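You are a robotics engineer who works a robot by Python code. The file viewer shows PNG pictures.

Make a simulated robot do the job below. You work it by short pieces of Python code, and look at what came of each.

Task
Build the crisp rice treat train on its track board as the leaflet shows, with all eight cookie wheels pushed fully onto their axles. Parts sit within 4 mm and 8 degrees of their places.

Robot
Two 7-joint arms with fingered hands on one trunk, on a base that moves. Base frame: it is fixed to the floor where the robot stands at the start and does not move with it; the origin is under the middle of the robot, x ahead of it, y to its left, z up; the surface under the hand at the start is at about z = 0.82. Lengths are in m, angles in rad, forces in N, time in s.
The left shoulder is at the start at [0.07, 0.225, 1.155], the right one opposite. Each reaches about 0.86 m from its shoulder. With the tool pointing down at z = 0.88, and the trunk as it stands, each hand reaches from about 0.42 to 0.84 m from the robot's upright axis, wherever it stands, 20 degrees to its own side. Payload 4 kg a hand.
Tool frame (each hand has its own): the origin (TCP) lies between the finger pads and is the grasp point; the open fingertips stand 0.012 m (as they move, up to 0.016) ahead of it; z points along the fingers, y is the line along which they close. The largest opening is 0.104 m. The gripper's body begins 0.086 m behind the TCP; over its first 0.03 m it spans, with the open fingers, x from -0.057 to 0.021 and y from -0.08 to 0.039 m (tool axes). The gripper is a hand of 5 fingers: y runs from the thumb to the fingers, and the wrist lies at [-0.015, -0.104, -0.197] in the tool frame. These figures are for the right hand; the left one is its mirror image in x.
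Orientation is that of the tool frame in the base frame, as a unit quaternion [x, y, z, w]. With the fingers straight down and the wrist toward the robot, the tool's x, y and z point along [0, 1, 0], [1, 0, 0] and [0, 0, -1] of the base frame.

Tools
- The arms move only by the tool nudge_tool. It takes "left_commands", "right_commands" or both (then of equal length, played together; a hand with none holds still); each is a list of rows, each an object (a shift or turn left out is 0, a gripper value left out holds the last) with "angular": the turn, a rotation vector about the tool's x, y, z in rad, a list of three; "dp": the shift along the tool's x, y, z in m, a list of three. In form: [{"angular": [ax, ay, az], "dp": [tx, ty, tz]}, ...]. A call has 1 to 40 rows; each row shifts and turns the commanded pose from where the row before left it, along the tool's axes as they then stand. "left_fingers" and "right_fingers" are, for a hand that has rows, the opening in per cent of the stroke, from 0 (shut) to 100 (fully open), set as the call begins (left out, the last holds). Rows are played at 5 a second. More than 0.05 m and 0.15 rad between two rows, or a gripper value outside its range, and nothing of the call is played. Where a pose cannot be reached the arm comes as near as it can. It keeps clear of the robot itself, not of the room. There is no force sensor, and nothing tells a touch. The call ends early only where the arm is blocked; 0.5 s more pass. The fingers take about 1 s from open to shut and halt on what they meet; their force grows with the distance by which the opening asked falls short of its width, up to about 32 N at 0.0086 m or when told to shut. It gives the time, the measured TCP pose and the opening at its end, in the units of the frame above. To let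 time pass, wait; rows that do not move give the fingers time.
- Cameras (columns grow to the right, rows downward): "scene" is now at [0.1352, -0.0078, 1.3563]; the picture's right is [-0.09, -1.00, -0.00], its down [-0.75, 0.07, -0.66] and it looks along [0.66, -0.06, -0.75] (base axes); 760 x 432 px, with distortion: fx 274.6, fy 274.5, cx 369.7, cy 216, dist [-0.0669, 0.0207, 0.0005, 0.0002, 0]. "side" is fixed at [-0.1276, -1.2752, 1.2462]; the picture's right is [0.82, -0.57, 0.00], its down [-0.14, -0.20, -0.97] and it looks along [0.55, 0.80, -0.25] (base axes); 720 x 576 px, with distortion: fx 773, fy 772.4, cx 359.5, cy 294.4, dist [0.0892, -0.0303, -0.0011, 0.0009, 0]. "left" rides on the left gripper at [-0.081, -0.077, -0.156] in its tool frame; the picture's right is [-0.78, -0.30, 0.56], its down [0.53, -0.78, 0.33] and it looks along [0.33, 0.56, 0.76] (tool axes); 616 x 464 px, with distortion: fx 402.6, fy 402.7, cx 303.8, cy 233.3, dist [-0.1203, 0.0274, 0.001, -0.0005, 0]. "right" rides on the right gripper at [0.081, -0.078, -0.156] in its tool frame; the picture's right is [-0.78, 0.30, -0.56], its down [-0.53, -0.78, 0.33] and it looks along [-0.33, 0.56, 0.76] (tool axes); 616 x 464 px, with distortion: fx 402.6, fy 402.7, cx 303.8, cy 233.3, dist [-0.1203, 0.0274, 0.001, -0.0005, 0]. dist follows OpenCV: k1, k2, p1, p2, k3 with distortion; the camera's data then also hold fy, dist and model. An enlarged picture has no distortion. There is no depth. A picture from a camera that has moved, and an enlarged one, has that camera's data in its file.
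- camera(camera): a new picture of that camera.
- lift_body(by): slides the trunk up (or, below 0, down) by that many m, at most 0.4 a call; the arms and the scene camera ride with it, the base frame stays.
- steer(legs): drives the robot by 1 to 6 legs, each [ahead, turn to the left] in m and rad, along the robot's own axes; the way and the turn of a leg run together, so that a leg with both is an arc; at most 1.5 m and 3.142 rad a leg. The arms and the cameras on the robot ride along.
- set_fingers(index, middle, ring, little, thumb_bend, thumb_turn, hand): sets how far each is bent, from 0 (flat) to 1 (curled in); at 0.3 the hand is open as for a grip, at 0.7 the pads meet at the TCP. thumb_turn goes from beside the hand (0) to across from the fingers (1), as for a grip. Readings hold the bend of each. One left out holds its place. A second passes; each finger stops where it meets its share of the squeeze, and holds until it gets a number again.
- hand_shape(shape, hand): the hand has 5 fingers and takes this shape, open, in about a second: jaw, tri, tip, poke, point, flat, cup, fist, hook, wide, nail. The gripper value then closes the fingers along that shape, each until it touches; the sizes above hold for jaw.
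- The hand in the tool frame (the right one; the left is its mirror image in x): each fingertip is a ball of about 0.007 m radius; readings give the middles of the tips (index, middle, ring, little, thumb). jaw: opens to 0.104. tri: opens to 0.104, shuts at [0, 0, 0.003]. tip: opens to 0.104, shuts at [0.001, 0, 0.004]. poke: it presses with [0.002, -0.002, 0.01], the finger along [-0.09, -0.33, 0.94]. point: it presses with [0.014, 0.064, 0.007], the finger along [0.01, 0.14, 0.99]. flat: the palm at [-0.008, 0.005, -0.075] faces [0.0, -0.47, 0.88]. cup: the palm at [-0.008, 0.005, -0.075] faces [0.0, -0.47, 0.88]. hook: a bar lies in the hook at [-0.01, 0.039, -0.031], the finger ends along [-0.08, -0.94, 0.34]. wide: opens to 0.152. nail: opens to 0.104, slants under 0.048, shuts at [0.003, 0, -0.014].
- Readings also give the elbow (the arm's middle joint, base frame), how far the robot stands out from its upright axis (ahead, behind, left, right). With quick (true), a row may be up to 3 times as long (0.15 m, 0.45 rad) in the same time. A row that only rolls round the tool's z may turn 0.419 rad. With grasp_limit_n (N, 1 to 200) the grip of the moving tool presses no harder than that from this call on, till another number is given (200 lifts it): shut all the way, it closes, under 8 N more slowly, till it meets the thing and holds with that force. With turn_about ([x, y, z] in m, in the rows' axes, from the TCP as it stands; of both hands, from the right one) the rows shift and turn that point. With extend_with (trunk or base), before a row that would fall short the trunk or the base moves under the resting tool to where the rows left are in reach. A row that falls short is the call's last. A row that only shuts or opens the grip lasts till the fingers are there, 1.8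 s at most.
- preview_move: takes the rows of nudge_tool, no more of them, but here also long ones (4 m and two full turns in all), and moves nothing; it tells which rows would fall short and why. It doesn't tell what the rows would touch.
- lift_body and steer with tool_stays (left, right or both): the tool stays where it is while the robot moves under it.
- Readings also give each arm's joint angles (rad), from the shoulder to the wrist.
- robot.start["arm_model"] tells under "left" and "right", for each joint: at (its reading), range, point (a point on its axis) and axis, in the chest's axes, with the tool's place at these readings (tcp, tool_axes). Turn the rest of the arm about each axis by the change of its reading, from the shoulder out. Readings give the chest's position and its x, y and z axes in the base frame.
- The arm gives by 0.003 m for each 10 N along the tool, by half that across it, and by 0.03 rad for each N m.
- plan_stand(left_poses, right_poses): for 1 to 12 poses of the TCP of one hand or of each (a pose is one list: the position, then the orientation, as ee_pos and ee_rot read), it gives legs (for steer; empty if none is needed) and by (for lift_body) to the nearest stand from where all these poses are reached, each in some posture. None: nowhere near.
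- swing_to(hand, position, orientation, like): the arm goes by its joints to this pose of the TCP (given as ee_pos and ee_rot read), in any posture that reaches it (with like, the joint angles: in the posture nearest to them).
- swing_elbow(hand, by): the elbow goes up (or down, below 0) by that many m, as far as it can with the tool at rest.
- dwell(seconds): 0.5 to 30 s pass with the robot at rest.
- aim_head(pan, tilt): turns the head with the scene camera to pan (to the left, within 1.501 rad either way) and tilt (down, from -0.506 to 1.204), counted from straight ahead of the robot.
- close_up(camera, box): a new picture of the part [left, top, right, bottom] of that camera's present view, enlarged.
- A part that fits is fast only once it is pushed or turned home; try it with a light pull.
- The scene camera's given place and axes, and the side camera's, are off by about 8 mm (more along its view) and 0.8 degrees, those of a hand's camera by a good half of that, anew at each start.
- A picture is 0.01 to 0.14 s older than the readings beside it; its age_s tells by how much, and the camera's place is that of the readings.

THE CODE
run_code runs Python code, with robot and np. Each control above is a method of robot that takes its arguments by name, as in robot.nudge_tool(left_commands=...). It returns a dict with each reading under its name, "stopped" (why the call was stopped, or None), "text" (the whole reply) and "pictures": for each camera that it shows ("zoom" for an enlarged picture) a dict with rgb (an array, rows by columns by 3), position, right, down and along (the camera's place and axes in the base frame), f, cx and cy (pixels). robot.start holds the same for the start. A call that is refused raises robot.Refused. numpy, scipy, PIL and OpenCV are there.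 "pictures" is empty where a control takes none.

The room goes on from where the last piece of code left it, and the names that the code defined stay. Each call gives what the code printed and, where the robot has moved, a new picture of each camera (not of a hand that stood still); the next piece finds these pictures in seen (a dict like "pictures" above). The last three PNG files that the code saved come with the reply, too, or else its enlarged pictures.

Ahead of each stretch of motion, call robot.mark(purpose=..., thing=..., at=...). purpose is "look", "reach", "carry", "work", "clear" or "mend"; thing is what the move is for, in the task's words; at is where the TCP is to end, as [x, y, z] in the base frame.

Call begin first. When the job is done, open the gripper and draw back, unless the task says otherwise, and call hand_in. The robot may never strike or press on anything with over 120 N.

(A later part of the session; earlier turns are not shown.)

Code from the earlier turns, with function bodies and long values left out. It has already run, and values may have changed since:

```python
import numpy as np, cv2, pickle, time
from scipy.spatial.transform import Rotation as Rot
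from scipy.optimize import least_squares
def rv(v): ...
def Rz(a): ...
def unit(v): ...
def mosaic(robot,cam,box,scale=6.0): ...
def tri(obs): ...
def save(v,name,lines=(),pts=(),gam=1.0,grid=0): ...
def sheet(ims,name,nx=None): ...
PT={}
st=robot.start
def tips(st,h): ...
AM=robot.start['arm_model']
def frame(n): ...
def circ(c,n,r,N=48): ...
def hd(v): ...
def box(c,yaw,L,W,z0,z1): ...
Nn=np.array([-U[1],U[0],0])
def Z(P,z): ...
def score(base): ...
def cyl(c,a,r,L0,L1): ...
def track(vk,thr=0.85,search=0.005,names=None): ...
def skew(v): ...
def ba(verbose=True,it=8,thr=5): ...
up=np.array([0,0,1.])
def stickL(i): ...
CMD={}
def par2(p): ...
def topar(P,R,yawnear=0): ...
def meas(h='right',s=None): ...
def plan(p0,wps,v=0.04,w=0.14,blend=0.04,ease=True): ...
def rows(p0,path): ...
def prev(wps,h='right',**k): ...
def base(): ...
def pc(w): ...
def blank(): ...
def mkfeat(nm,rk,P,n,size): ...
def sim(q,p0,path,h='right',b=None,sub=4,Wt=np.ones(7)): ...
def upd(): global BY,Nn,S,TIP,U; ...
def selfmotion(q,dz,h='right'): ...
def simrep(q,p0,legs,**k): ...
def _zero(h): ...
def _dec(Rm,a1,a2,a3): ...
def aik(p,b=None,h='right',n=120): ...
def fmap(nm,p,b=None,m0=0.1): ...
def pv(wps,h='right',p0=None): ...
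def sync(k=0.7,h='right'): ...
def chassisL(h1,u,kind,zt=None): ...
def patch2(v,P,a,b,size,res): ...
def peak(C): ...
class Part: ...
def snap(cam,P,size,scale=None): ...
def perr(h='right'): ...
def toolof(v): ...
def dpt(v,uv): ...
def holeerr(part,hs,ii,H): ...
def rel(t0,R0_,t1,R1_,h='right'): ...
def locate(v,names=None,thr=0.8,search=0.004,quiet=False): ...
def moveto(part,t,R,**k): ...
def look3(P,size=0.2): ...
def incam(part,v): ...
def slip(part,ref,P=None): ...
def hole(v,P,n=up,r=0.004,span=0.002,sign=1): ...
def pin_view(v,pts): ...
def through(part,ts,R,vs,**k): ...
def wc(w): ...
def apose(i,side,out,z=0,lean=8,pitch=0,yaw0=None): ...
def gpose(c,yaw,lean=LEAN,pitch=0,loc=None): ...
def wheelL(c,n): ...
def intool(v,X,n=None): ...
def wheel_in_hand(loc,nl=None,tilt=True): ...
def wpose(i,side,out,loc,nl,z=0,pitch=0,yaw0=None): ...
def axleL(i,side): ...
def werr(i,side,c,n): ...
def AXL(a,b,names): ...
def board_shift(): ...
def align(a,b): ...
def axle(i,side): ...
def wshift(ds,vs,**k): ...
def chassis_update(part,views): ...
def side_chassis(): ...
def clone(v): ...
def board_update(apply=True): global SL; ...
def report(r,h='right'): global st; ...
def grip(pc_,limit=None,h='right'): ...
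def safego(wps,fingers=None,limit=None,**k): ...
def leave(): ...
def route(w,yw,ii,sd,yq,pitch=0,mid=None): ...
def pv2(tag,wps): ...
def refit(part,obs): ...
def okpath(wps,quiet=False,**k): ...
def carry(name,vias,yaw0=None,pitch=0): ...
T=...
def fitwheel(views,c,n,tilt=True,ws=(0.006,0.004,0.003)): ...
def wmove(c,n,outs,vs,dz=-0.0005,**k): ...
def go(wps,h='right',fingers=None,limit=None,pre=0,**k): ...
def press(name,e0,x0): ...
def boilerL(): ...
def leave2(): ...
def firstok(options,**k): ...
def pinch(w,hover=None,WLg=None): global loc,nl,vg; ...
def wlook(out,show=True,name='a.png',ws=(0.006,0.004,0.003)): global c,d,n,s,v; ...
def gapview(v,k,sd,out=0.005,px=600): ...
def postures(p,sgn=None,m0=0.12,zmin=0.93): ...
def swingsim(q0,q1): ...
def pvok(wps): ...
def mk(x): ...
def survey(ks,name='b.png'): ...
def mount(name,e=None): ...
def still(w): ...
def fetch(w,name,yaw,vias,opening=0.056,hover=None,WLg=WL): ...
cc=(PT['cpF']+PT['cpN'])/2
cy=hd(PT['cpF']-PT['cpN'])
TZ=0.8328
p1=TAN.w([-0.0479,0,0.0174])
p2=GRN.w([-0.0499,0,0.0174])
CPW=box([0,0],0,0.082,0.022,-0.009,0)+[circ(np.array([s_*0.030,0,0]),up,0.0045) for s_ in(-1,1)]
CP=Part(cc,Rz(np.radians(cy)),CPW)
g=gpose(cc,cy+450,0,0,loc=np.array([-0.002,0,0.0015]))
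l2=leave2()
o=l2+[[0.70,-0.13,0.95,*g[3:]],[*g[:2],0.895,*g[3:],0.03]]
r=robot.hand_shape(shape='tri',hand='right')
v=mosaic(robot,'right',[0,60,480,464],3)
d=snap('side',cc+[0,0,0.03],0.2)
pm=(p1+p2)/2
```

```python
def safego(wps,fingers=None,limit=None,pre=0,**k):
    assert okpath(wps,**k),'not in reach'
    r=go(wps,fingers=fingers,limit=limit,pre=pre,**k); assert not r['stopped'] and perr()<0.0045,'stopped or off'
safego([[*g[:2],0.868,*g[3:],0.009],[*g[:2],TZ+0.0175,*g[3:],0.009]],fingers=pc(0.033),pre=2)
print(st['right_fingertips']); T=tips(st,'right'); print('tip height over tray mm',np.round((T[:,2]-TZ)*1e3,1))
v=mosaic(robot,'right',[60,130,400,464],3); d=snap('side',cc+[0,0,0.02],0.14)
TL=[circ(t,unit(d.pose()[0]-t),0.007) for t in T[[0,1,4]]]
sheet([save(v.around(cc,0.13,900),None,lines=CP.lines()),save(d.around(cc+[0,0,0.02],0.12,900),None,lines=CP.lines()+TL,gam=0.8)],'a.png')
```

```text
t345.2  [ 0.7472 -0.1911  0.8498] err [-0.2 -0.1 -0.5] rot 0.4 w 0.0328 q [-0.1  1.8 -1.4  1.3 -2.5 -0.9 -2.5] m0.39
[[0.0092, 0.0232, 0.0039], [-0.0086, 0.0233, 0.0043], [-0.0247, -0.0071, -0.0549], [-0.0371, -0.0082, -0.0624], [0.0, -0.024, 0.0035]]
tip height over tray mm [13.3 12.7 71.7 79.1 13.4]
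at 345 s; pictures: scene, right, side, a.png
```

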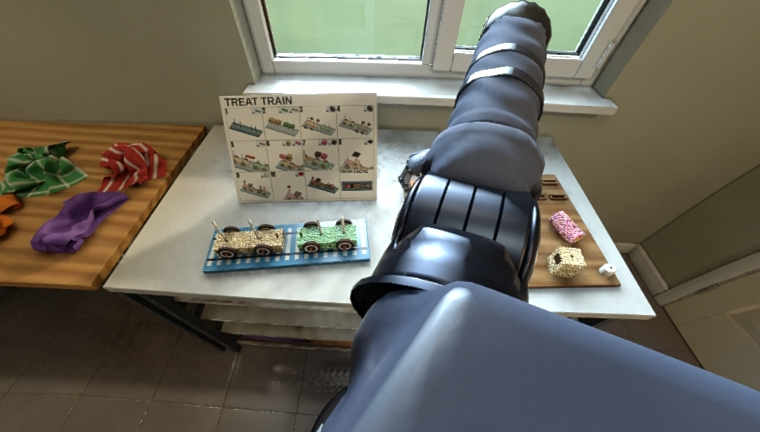

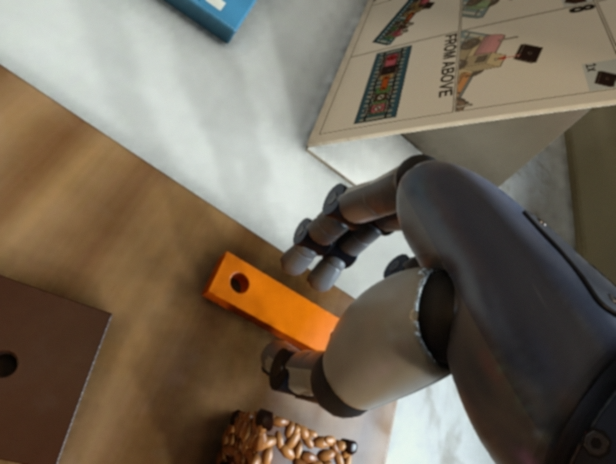

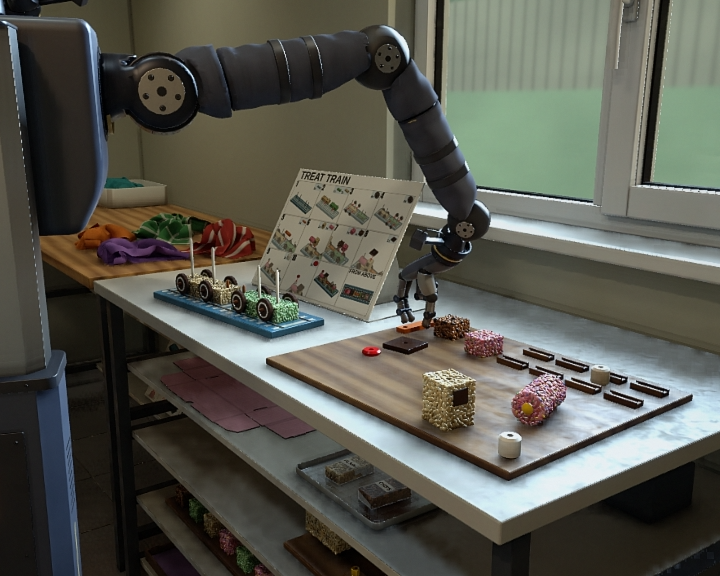

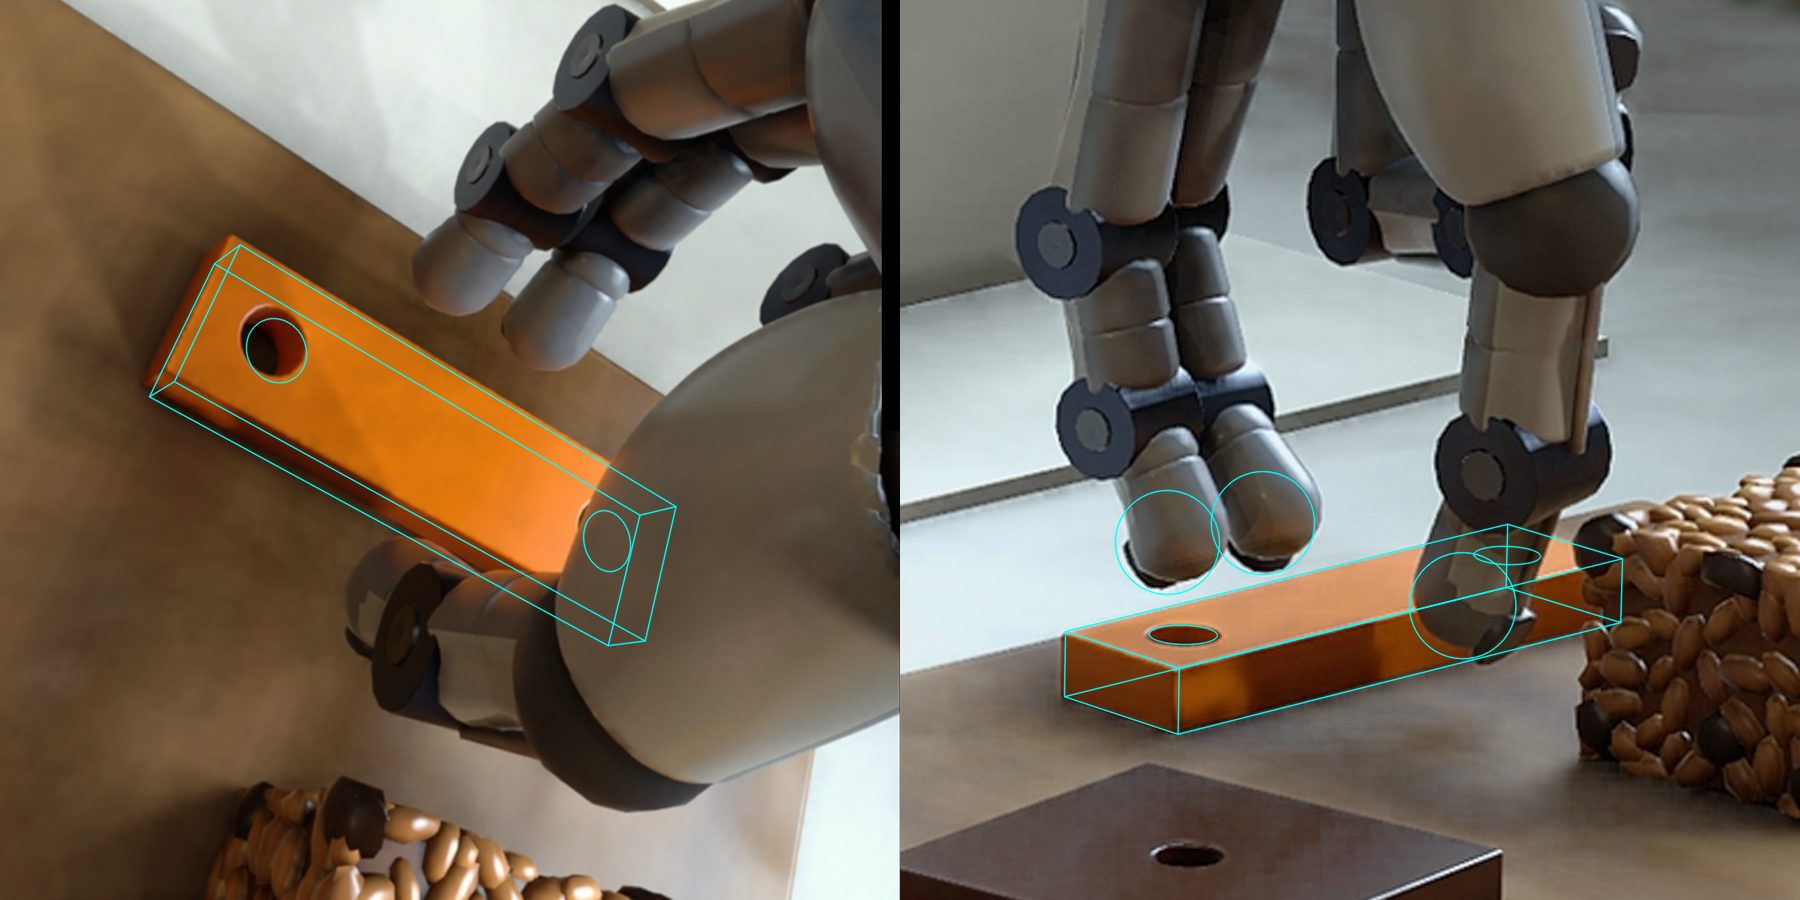

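```python
g=gpose(cc+[0,0.0005,0],cy+450,0,0,loc=np.zeros(3)); g[2]=CMD['right'][2]-0.0053
go([[*g,0.003]]); grip(0,10); print(st['right_fingertips']); T=tips(st,'right'); print('tip height over tray mm',np.round((T[:,2]-TZ)*1e3,1))
v=mosaic(robot,'right',[60,130,400,464],3); d=snap('side',cc+[0,0,0.02],0.14)
TL=[circ(t,unit(d.pose()[0]-t),0.007) for t in T[[0,1,4]]]
sheet([save(v.around(cc,0.13,900),None,lines=CP.lines()),save(d.around(cc+[0,0,0.02],0.12,900),None,lines=CP.lines()+TL,gam=0.8)],'a.png')
```

```text
t345.9  [ 0.7493 -0.1911  0.8456] err [-0.1 -0.8  0.6] rot 0.4 w 0.0328 q [-0.1  1.8 -1.4  1.3 -2.5 -0.9 -2.5] m0.39
t347.0  [ 0.7493 -0.1911  0.8457] err [-0.1 -0.8  0.7] rot 0.3 w 0.0199 q [-0.1  1.8 -1.4  1.3 -2.5 -0.9 -2.5] m0.39
[[0.0087, 0.0158, 0.0042], [-0.0097, 0.0159, 0.0036], [-0.0249, -0.0068, -0.058], [-0.0357, -0.009, -0.0642], [-0.0001, -0.0165, 0.0027]]
tip height over tray mm [ 8.8  9.3 70.8 76.9 10.1]
at 347 s; pictures: scene, right, side, a.png
```

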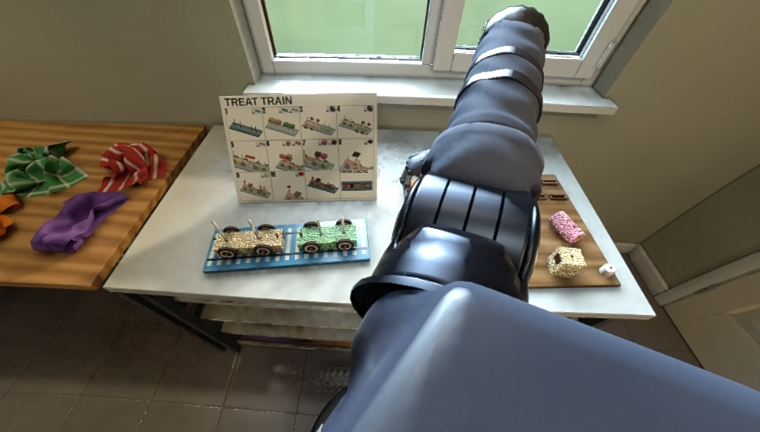

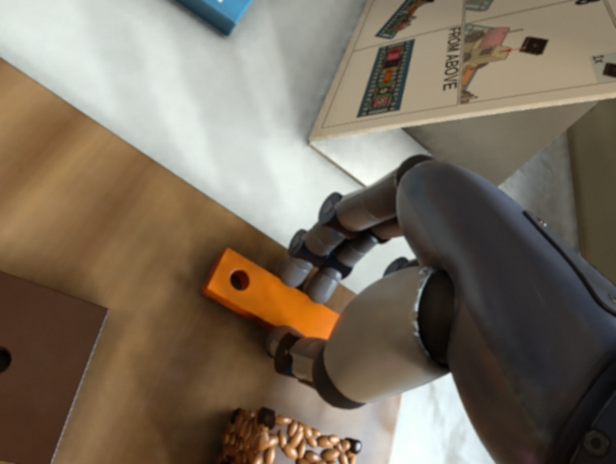

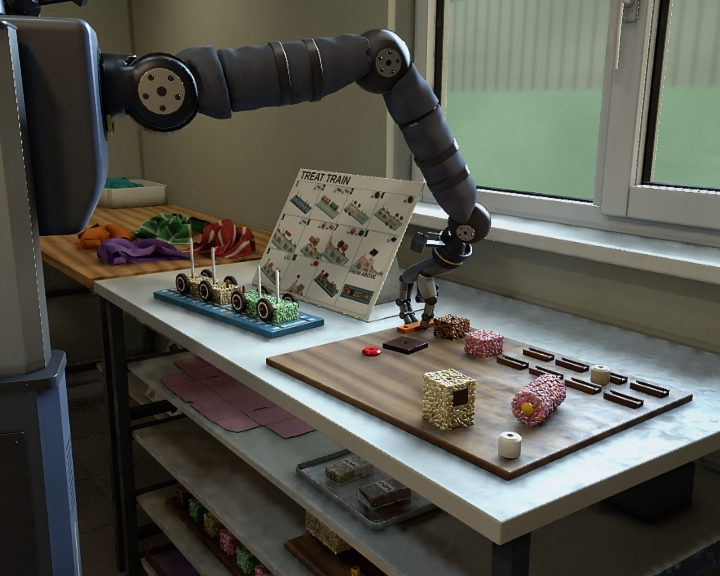

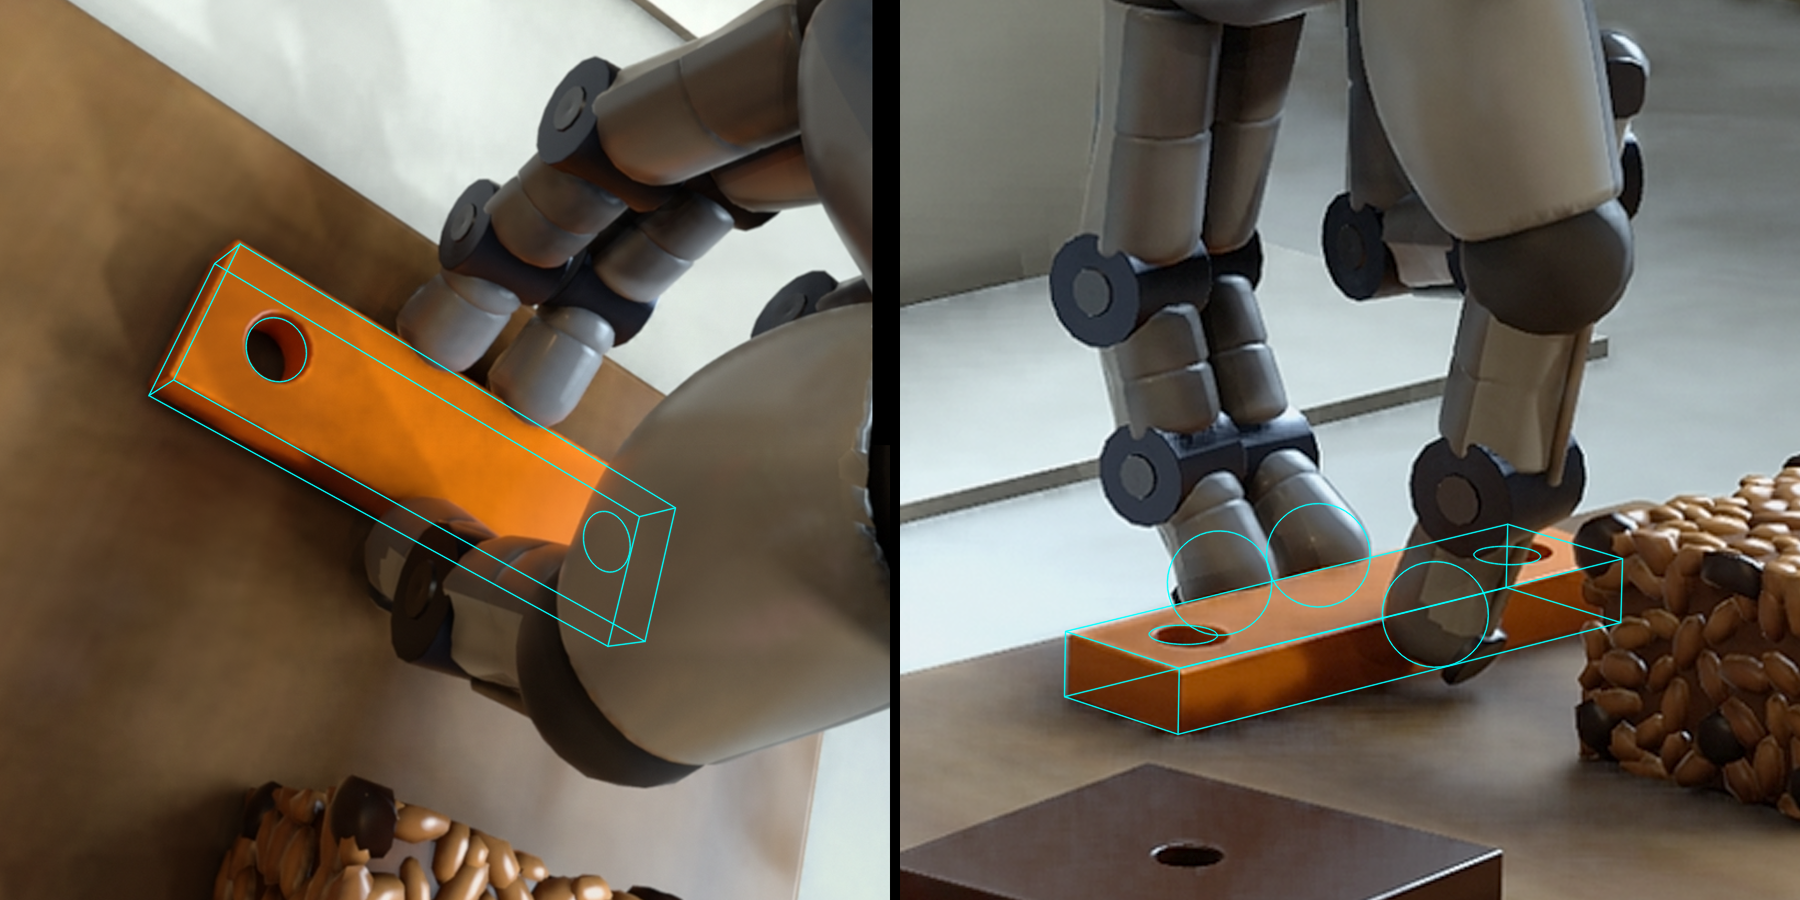

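```python
src='''
def e_line(a,b,n1,n2,step=0.002,m=0.002):
    a,b=np.array(a,float),np.array(b,float); L=np.linalg.norm(b-a); t=(b-a)/L; s=np.linspace(m,L-m,max(2,int(L/step)))
    return [(a+t*x,t,np.array(n1,float),np.array(n2,float)) for x in s]
def e_box(L,W,z0,z1,bottom=True):
    E=[]; X,Y,Zz=np.eye(3)
    for z,nz in((z1,Zz),(z0,-Zz))[:2 if bottom else 1]:
        for s in(-1,1):
            E+=e_line([-L/2,s*W/2,z],[L/2,s*W/2,z],nz,s*Y)+e_line([s*L/2,-W/2,z],[s*L/2,W/2,z],nz,s*X)
    for s in(-1,1):
        for t in(-1,1): E+=e_line([s*L/2,t*W/2,z0],[s*L/2,t*W/2,z1],s*X,t*Y)
    return E
def e_circ(c,r,n=(0,0,1),N=32,outer=False,n2=None):
    a,b,n=frame(np.array(n,float)); out=[]
    for t in np.linspace(0,2*np.pi,N,endpoint=False):
        d=a*np.cos(t)+b*np.sin(t); out.append((np.array(c)+d*r,np.cross(n,d),n,d if outer else n))
    return out
def colimg(v):
    if not hasattr(v,'cf'): v.cf=cv2.GaussianBlur(np.sqrt(v.rgb.astype(np.float32))*16,(0,0),1.2)
    return v.cf
def edgeobs(v,t,R,E,se,thr=2.0,test=None):
    p,_=v.pose(); P=np.array([e[0] for e in E]); Pw=t+P@R.T; d=p-Pw; dist=np.linalg.norm(d,axis=1); d/=dist[:,None]
    vis=np.maximum((np.array([e[2] for e in E])@R.T*d).sum(1),(np.array([e[3] for e in E])@R.T*d).sum(1))>0.08
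    q=v.proj(Pw); tg=v.proj(Pw+np.array([e[1] for e in E])@R.T*1e-3)-q; tg/=np.linalg.norm(tg,axis=1)[:,None]; nn=np.c_[-tg[:,1],tg[:,0]]; k=v.f/dist.mean(); h,w=v.rgb.shape[:2]
    s=np.arange(-int(se*k)-2,int(se*k)+3,0.5); G=(q[:,None]+nn[:,None]*s[None,:,None]).astype(np.float32); I=sum(cv2.remap(colimg(v),G[...,0]+np.float32(o*tg[:,:1]),G[...,1]+np.float32(o*tg[:,1:]),cv2.INTER_LINEAR) for o in(-2,0,2))/3
    g=np.linalg.norm(I[:,4:]-I[:,:-4],axis=2); s2=s[2:-2]; out=[]
    for j in np.where(vis&(q[:,0]>9)&(q[:,1]>9)&(q[:,0]<w-9)&(q[:,1]<h-9))[0]:
        m=g[j].argmax()
        if m<1 or m>len(s2)-2 or g[j,m]<thr: continue
        if test and not test(I[j,max(m-7,0)],I[j,min(m+11,len(s)-1)]): continue
        out.append((P[j],q[j]+nn[j]*s2[m],nn[j],k))
    return out
def edgefit(part,views,E=None,ses=(0.003,0.0015,0.001),prior=(0.003,0.04),test=None,flat=False,thr=4.0):
    E=E or part.E; pr=np.array([prior[0]]*3+[prior[1]]*3 if len(prior)==2 else prior,float); t0,R0_=part.t.copy(),part.R.copy(); x=np.zeros(6)
    if flat: pr[2:5]=1e-5
    un=lambda x:(t0+x[:3],rv(x[3:])@R0_)
    for se in ses:
        ob=[(v,[np.array(z) for z in zip(*o)]) for v in views for o in [edgeobs(v,*un(x),E,se,thr,test)] if len(o)>5]
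        def res(x):
            t,R=un(x); return np.concatenate([((v.proj(t+P@R.T)-q)*n).sum(1)/k/0.0002 for v,(P,q,n,k) in ob]+[x/pr*3])
        o=least_squares(res,x,x_scale=[1e-3]*3+[.02]*3,loss='cauchy'); x=o.x
    part.t,part.R=un(x); print('  edges',[len(z[0]) for _,z in ob],'med mm %.2f'%(np.median(np.abs(o.fun))*0.2),'t',part.t,'ypr',np.round(Rot.from_matrix(part.R).as_euler('ZYX',degrees=True),2))
    return sum(len(z[0]) for _,z in ob)
def inhand(part,v):
    x,n=intool(v,part.t,part.R); return x,n
'''
open('/workdir/runs/start0/lib9.py','w').write(src); exec(src)
CP.E=e_box(0.082,0.022,-0.009,0)+sum([e_circ([s_*0.03,0,0],0.0046) for s_ in(-1,1)],[])
isor=lambda c:c[0]>1.25*c[1] and c[0]>1.6*c[2] and c[0]>110
ot=lambda a,b:isor(a) or isor(b)
edgefit(CP,[v,d],test=ot,flat=True); CP.hold(); ref0=incam(CP,v)
robot.mark(purpose='carry',thing='orange coupling',at=[*pm[:2],0.879])
c0=CMD['right'].copy(); safego([[*c0[:2],c0[2]+0.032,*c0[3:],0.008]])
CP.ride(); v=mosaic(robot,'right',[130,200,400,400],3.5); d=snap('side',CP.t,0.14); edgefit(CP,[v,d],test=ot,prior=(0.003,0.1)); CP.hold()
sheet([save(v.around(CP.t,0.11,900),None,lines=CP.lines()),save(d.around(CP.t,0.11,900),None,lines=CP.lines(),gam=0.8)],'a.png')
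```

```text
edges [138, 133] med mm 0.31 t [ 0.7487 -0.1905  0.8419] ypr [ 5.37 -0.    0.  ]
  in hand [0.5 0.7 3.8]
t348.7  [ 0.7495 -0.1913  0.8777] err [ 0.1 -1.   0.7] rot 0.3 w 0.0194 q [-0.1  1.9 -1.4  1.3 -2.5 -0.9 -2.5] m0.40
  edges [120, 161] med mm 0.16 t [ 0.7488 -0.1923  0.8748] ypr [ 4.1  -1.04  1.97]
  in hand [ 0.8 -0.9  2.9]
at 349 s; pictures: scene, right, side, a.png
```

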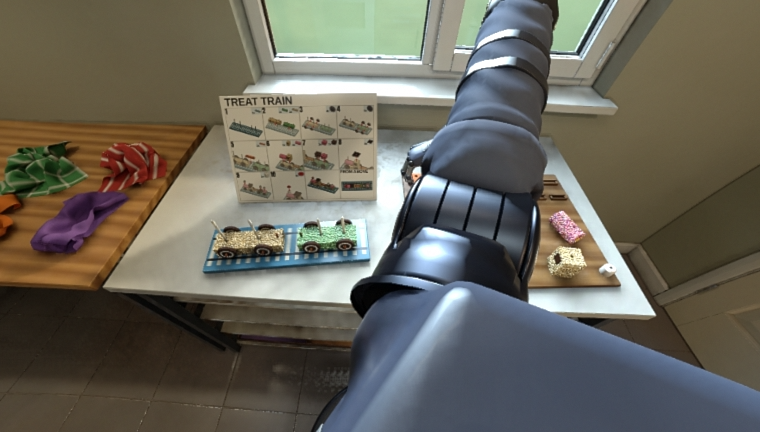

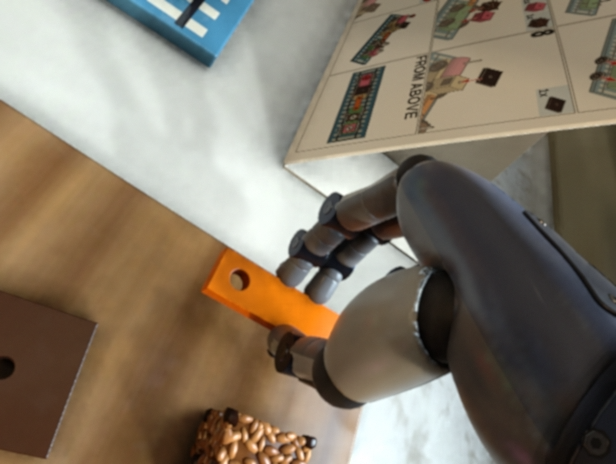

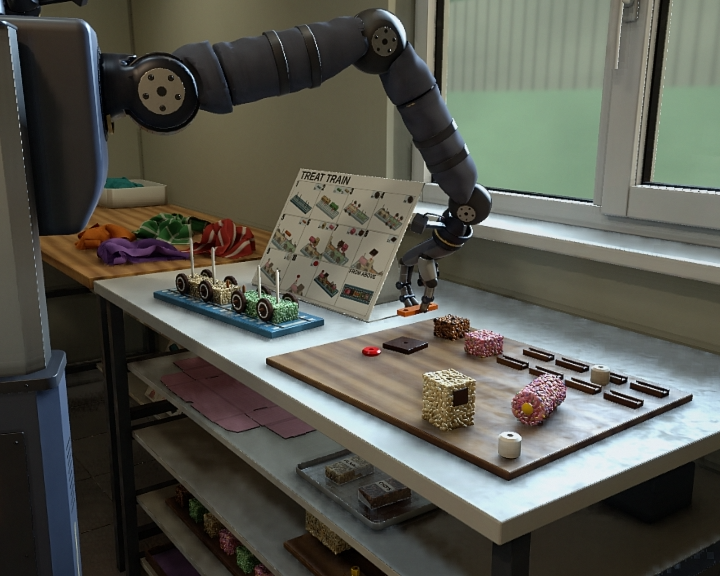

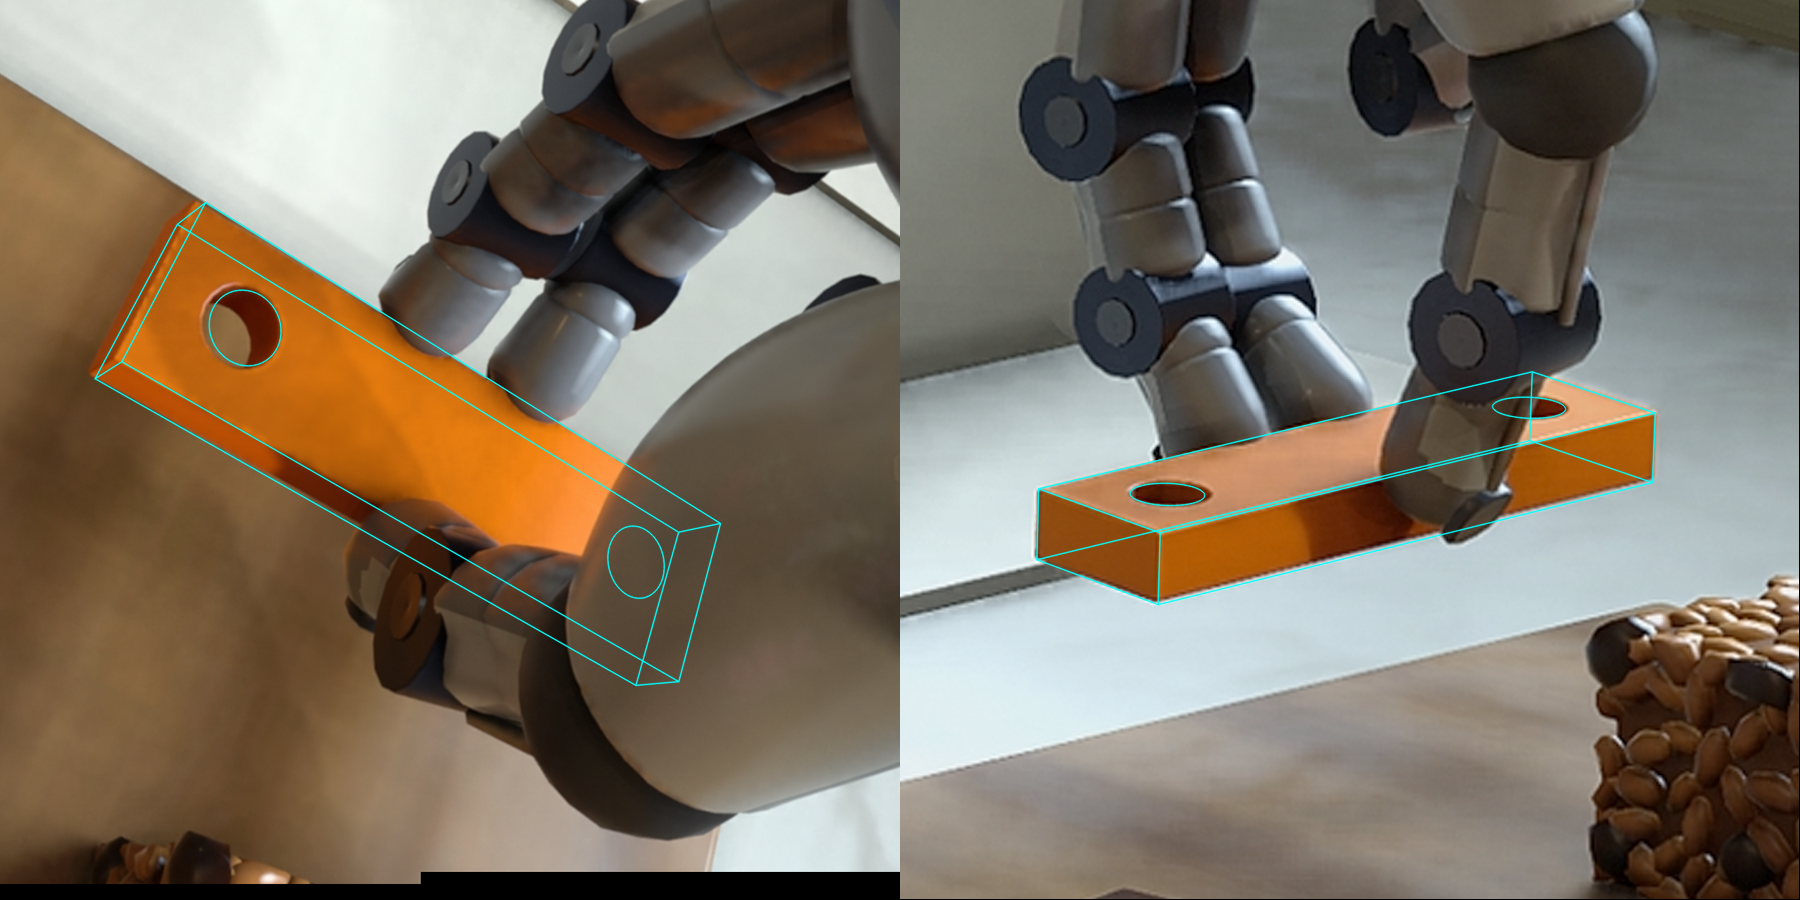

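```python
d,s=board_update(); locate(s)
def pinL(p): return cyl(p,up,0.003,-0.017,-0.003)[:2]+[np.array([p+Nn*0.003+[0,0,-0.017],p+Nn*0.003+[0,0,-0.004],p,p-Nn*0.003+[0,0,-0.004],p-Nn*0.003+[0,0,-0.017]])]
ims=[save(vv.around(p,0.045,450),None,pts=[p],gam=0.7,grid=50) for vv in(d,s) for p in(p1,p2)]
sheet(ims,'b.png',4)
hp=hd(p1-p2); Rt=Rz(np.radians(hp-180)); e=rel(CP.t,CP.R,Z(pm,0.902),Rt); print(e)
c0=CMD['right'].copy()
o=[[*c0[:2],0.925,*c0[3:],0.025],[0.66,-0.11,0.975,425,0,0],[*e[:2],0.975,*e[3:]],[*e,0.018]]
safego(o,v=0.035,blend=0.04)
CP.ride(); v,d,s=look3(pm); edgefit(CP,[v,d,s],test=ot); CP.hold()
sheet([save(vv.around(Z(pm,0.89),0.12,660),None,lines=CP.lines(),pts=[p1,p2],gam=0.8) for vv in(v,d,s)],'a.png')
```

```text
board moved: stick1 [-0.   0.1  0. ] stick4 [-0.1  0.   0. ] 32
  locate scene 57 d [ 0.3  0.1 -0.   0.1 -0.2  0. ] med 0.16
[  0.5412   0.1377   0.9042 368.277    1.0783   1.9521]
t353.5  [0.5399 0.1372 0.9062] err [-1.3 -0.5  2. ] rot 0.4 w 0.0002 q [ 1.1  1.2 -1.6  2.2 -2.5  1.6 -1. ] m0.34
  locate right 9 d [ 0.1 -0.1  0.3  0.7 -0.3 -0.3] med 0.31
  locate scene 26 d [ 0.1 -0.   0.1 -0.1  0.   0.2] med 0.16
  edges [] med mm 0.00 t [0.5387 0.1379 0.9033] ypr [-82.87   0.14  -0.3 ]
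  in hand [ 0.8 -0.9  2.9]
at 365 s; pictures: scene, right, side, b.png, a.png
```

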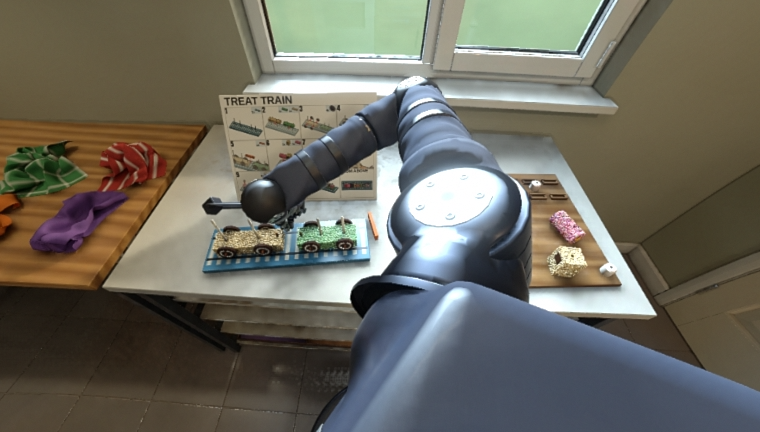

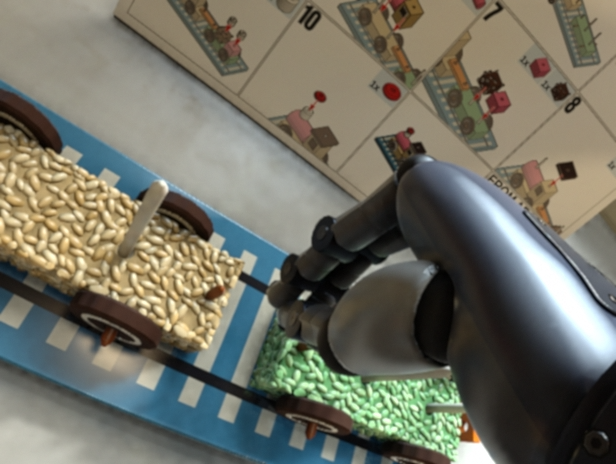

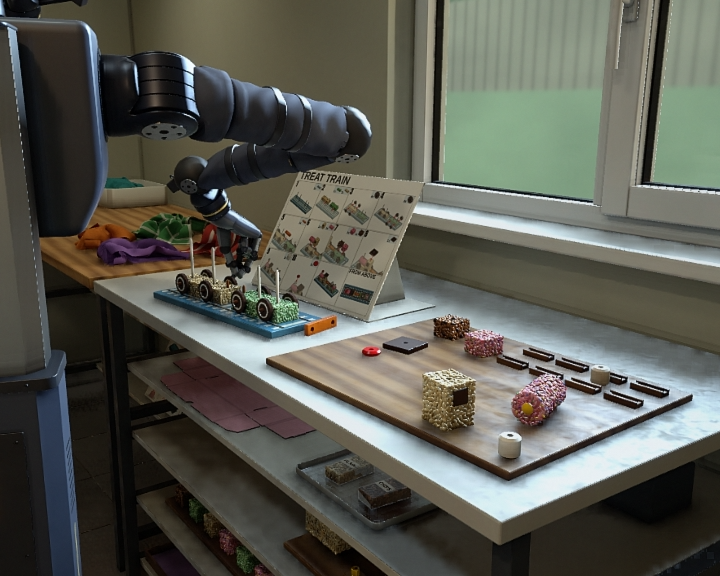

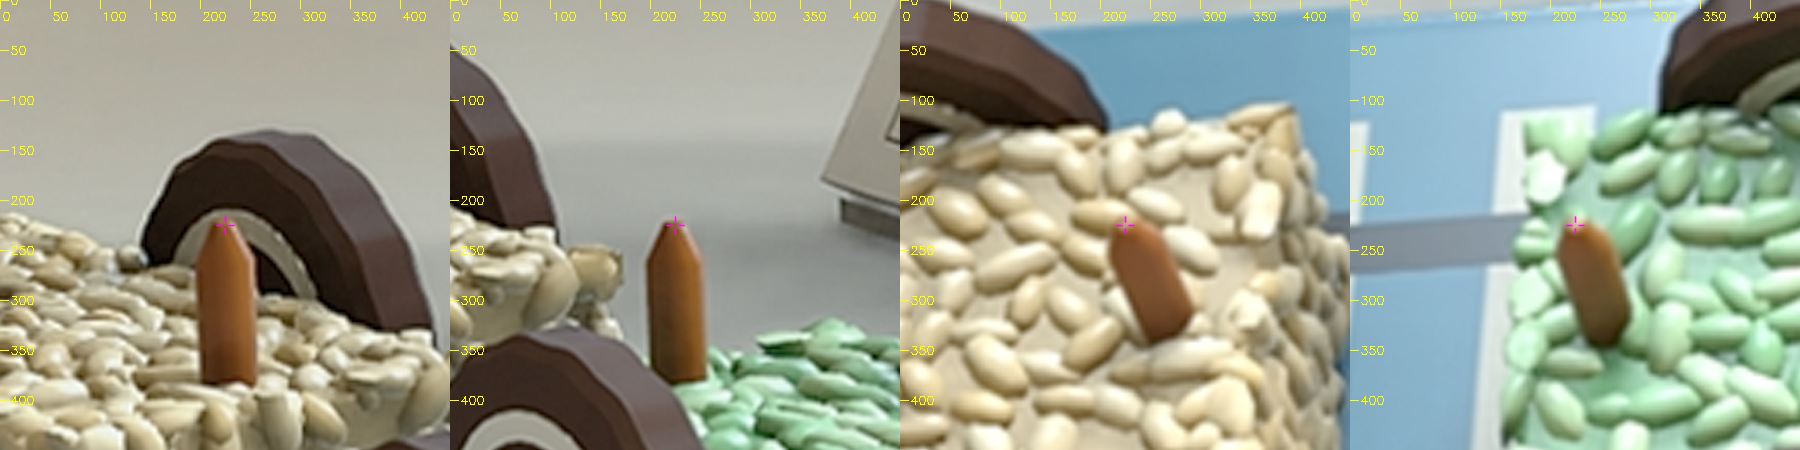

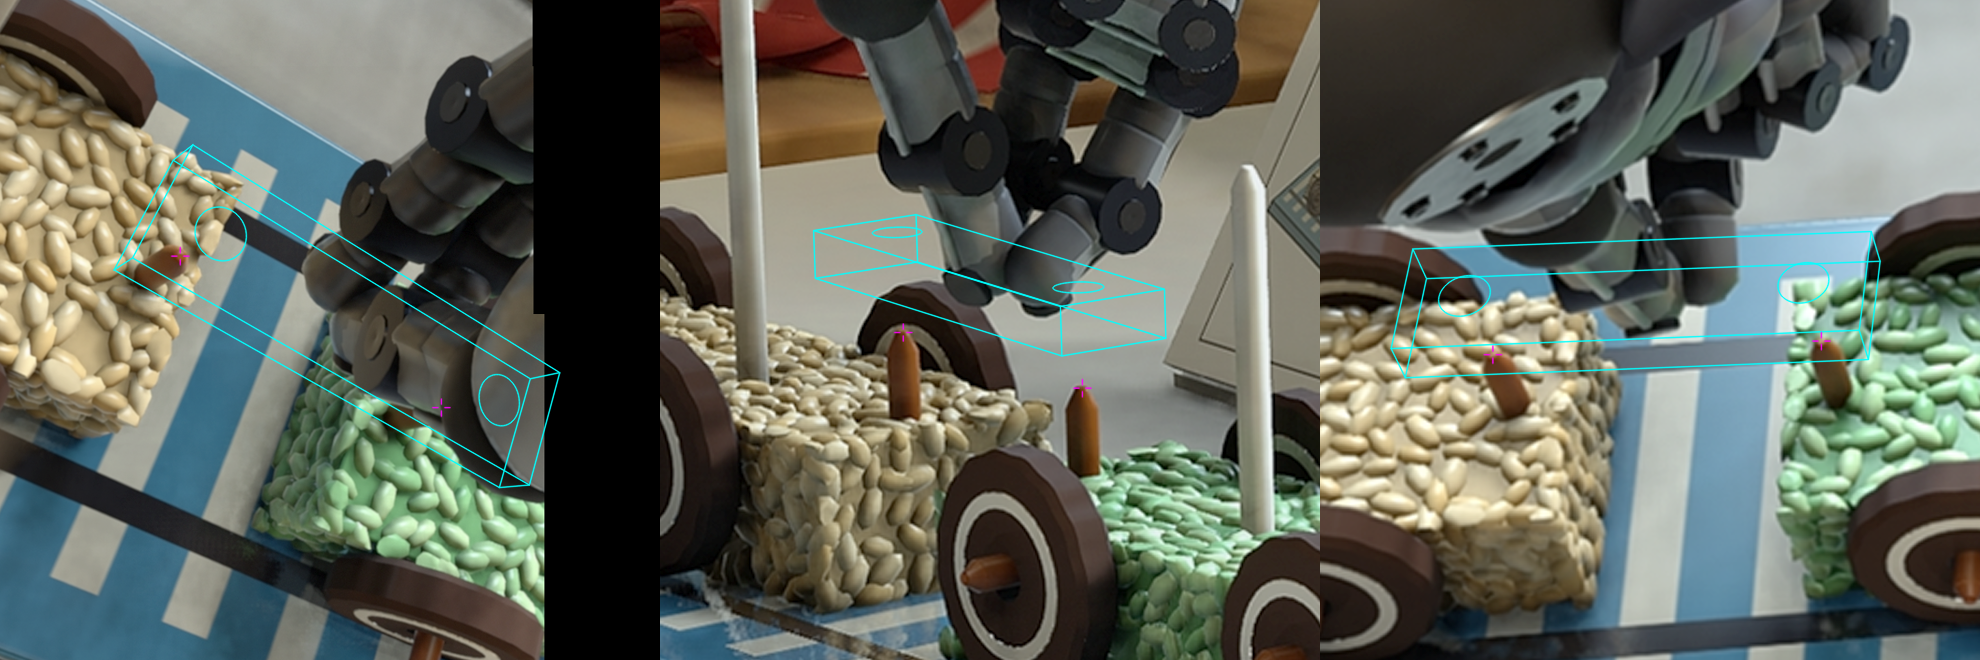

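```python
d,s=board_update(); locate(s)
P0=np.array([0.585,-0.06,0.835]); d2=snap('side',P0,0.2); s2=snap('scene',P0,0.25); locate(s2)
dc=d2.around(P0,0.16,900); sc=s2.around(P0,0.18,900)
sheet([save(dc,None,grid=50,gam=0.8),save(sc,None,grid=50,gam=0.8)],'a.png')
survey([(3,1),(3,-1),(2,1),(2,-1)])
print(PT['bFR'],PT['bNR'],PT['trNL'],PT['trFL'])
```

```text
board moved: stick1 [-0.   0.1  0. ] stick4 [-0.   0.1  0. ] 31
  locate scene 36 d [ 0.2  0.2 -0.1  0.3  0.   0. ] med 0.17
  locate scene 7 d [-0.  -0.  -0.  -0.1  0.2  0.5] med 0.25
  board moved: stick1 [-0.   0.1  0. ] stick4 [-0.   0.1  0. ] 31
  track 26 med err mm 0.08 t [0.5276 0.2149 0.867 ] ypr [99.56  0.    0.  ]
  track 30 med err mm 0.10 t [0.5505 0.0593 0.8672] ypr [-80.98   0.     0.  ]
  wheel [0.5896 0.0065 0.8603] hd -169.3 tilt 2.0 [17, 26] res 0.18
3 1  vs axle: out 5.4 along -0.9 up -2.2 mm; yaw 1.7 tilt -2.0
  wheel [ 0.5308 -0.0038  0.8604] hd 9.3 tilt -0.2 [72, 72] res 0.15
3 -1  vs axle: out 4.3 along 0.0 up -2.1 mm; yaw 0.3 tilt 0.2
  wheel [0.5764 0.0897 0.8609] hd -168.4 tilt -1.8 [26, 20] res 0.23
2 1  vs axle: out 5.3 along -1.3 up -1.6 mm; yaw 2.6 tilt 1.8
  wheel [0.5172 0.0791 0.8604] hd 9.9 tilt -0.1 [72, 72] res 0.15
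2 -1  vs axle: out 4.8 along -0.1 up -2.1 mm; yaw 0.8 tilt 0.1
[ 0.6336 -0.0479  0.8367] [ 0.5079 -0.0688  0.8367] [ 0.439  -0.1812  0.8313] [ 0.8334 -0.1511  0.8313]
at 389 s; pictures: a.png, b.png
```

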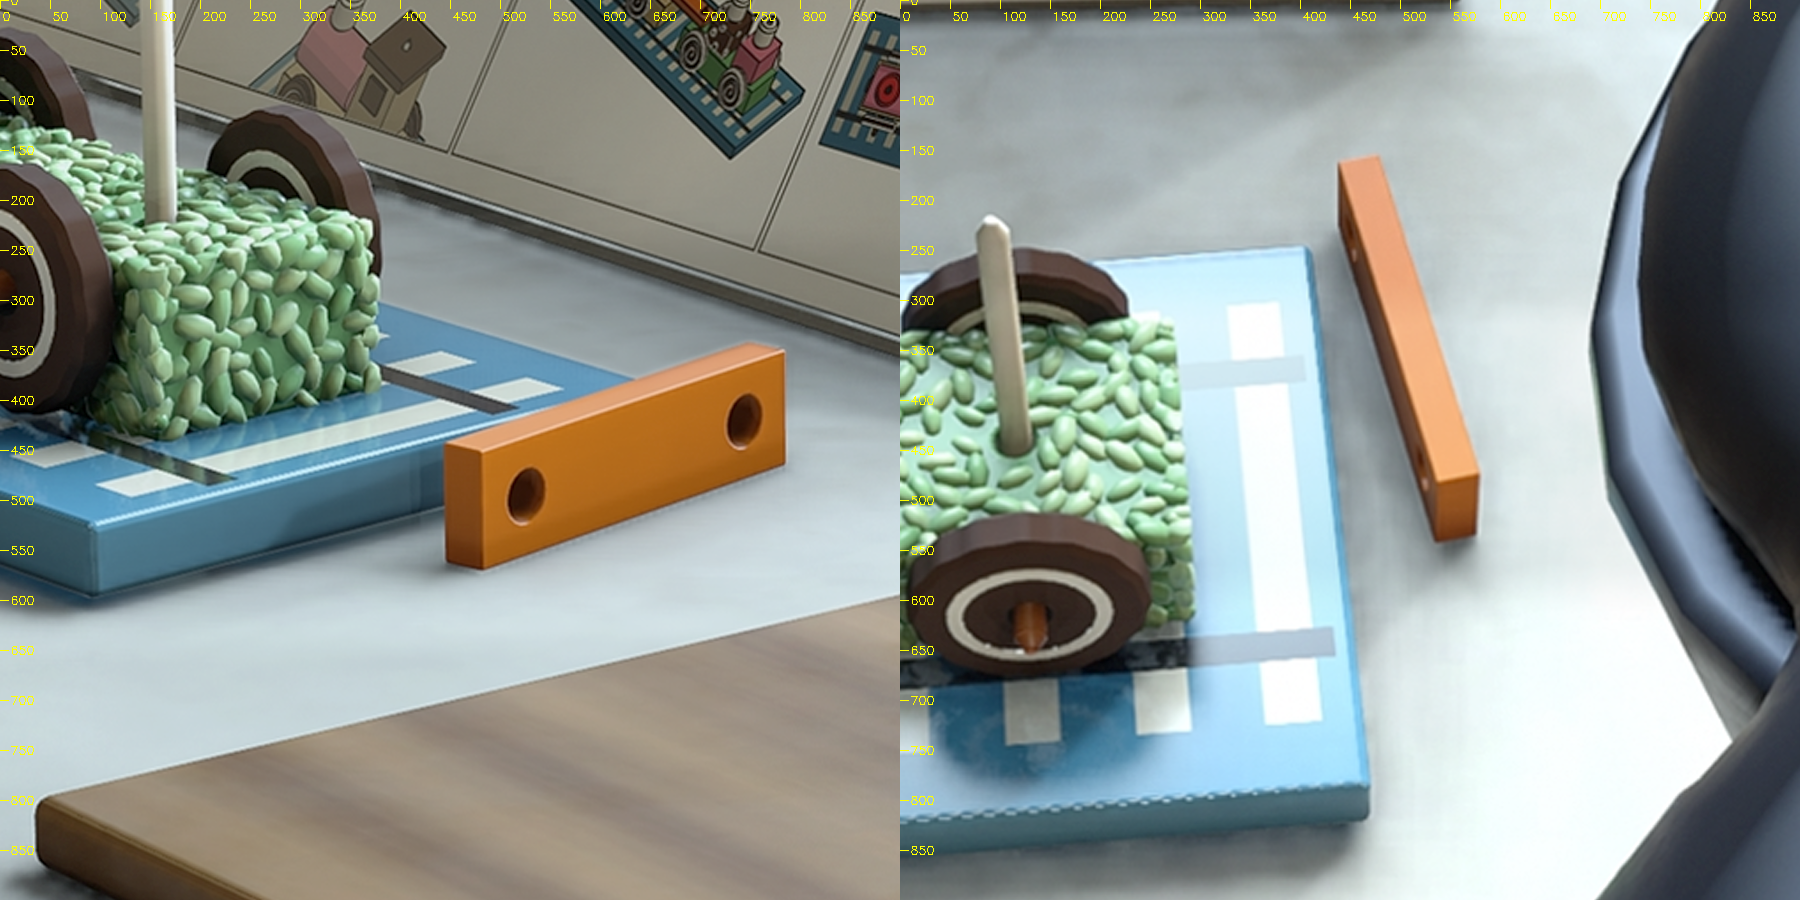

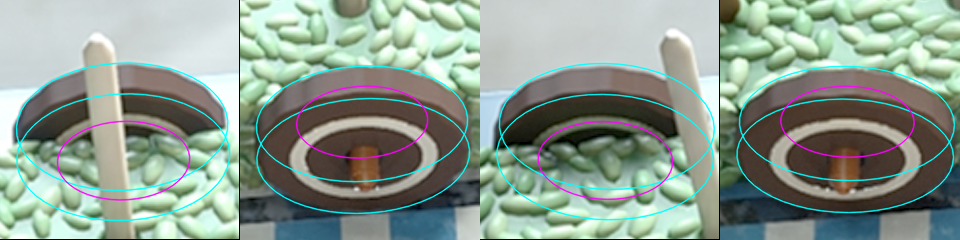

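```python
A_=tri([(dc,(483,448)),(sc,(1479-900,474))]); B_=tri([(dc,(785,349)),(sc,(1379-900,156))]); print(A_,B_)
ax=unit((B_[0]-A_[0])*[1,1,0]); nz=np.cross(ax,up); CP.R=np.c_[ax,up,nz]; CP.t=(A_[0]+B_[0])/2-up*0.011
edgefit(CP,[d2,s2],test=ot,prior=(0.003,0.003,0.003,1e-4,1e-4,0.05)); print(CP.R, 'table z',CP.t[2]-0.011)
sheet([save(vv.around(CP.t,0.11,700),None,lines=CP.lines(),gam=0.8) for vv in(d2,s2)],'a.png')
bn=unit(PT['bFR']-PT['bNR']); bo=np.cross(bn,up); print('gap to board end mm',[round(float((CP.w([x,0,-0.009])-PT['bNR'])@bo*1e3),1) for x in(-0.041,0,0.041)])
yc=hd(ax)+90; print(yc,CMD['right'])
for y in(yc,yc+180): fmap('pick %d'%y,[*CP.t[:2],0.835,y,0,0])
print(pvok([[*pm[:2],0.975,368,0,0],[*CP.t[:2],0.96,yc+360,0,0],[*CP.t[:2]+[0,-0.02],0.83,yc+360,0,0],[*CP.t[:2],0.97,yc+360,0,0],[*pm[:2],0.975,368,0,0],[*pm[:2],0.87,368,0,0]]))
```

```text
(array([ 0.576 , -0.0862,  0.843 ]), array([0.344, 0.344])) (array([ 0.655 , -0.0611,  0.8429]), array([0.1542, 0.1542]))
  edges [187, 61] med mm 0.20 t [ 0.6153 -0.0738  0.8321] ypr [17.56 -0.   90.  ]
[[ 0.9534 -0.      0.3017]
 [ 0.3017 -0.     -0.9534]
 [ 0.      1.     -0.    ]] table z 0.8210694911363221
gap to board end mm [19.4, 13.7, 7.9]
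107.60342711477969 [  0.5412   0.1377   0.9042 368.277    1.0783   1.9521]
pick 107:
      HI+ psi -18..108 best 20 m0.69 ez1.33 q[-0.1 1.9 -1.1 1.8 0.6 0.4 0.5]
      HI- psi 9..27 best 20 m0.33 ez1.33 q[-0.1 1.9 -1.1 1.8 -2.5 -0.4 -2.7]
      HI- psi 45..108 best 54 m0.36 ez1.25 q[ 1.4 1.9 -2.2 1.8 2.4 -0.5 -1.6]
      lo+ psi -90..14 best -72 m0.33 ez1.20 q[1.4 0.4 2.2 1.8 1.9 1.7 0.1]
      lo+ psi 90..140 best 126 m0.55 ez1.01 q[-0.6 0.5 0.8 1.8 -1.8 1.4 2. ]
      lo- psi 9..14 best 14 m0.15 ez1.33 q[ 2.8 1.2 2.2 1.8 -2.3 -0.5 -2.8]
      lo- psi 90..140 best 126 m0.55 ez1.01 q[-0.6 0.5 0.8 1.8 1.4 -1.4 -1.2]
pick 287:
      lo+ psi -78..-51 best -63 m0.24 ez1.23 q[ 1.5 -0.2 2.3 2.  1.1 0.5 -1.9]
      lo+ psi 59..86 best 63 m0.43 ez1.23 q[ 1.4 1.4 -2.1 2. -1.9 1.6 -0. ]
      lo- psi -78..-51 best -63 m0.24 ez1.23 q[ 1.5 -0.2 2.3 2. -2. -0.5 1.2]
(99, '')
at 391 s; pictures: scene, side, a.png
```

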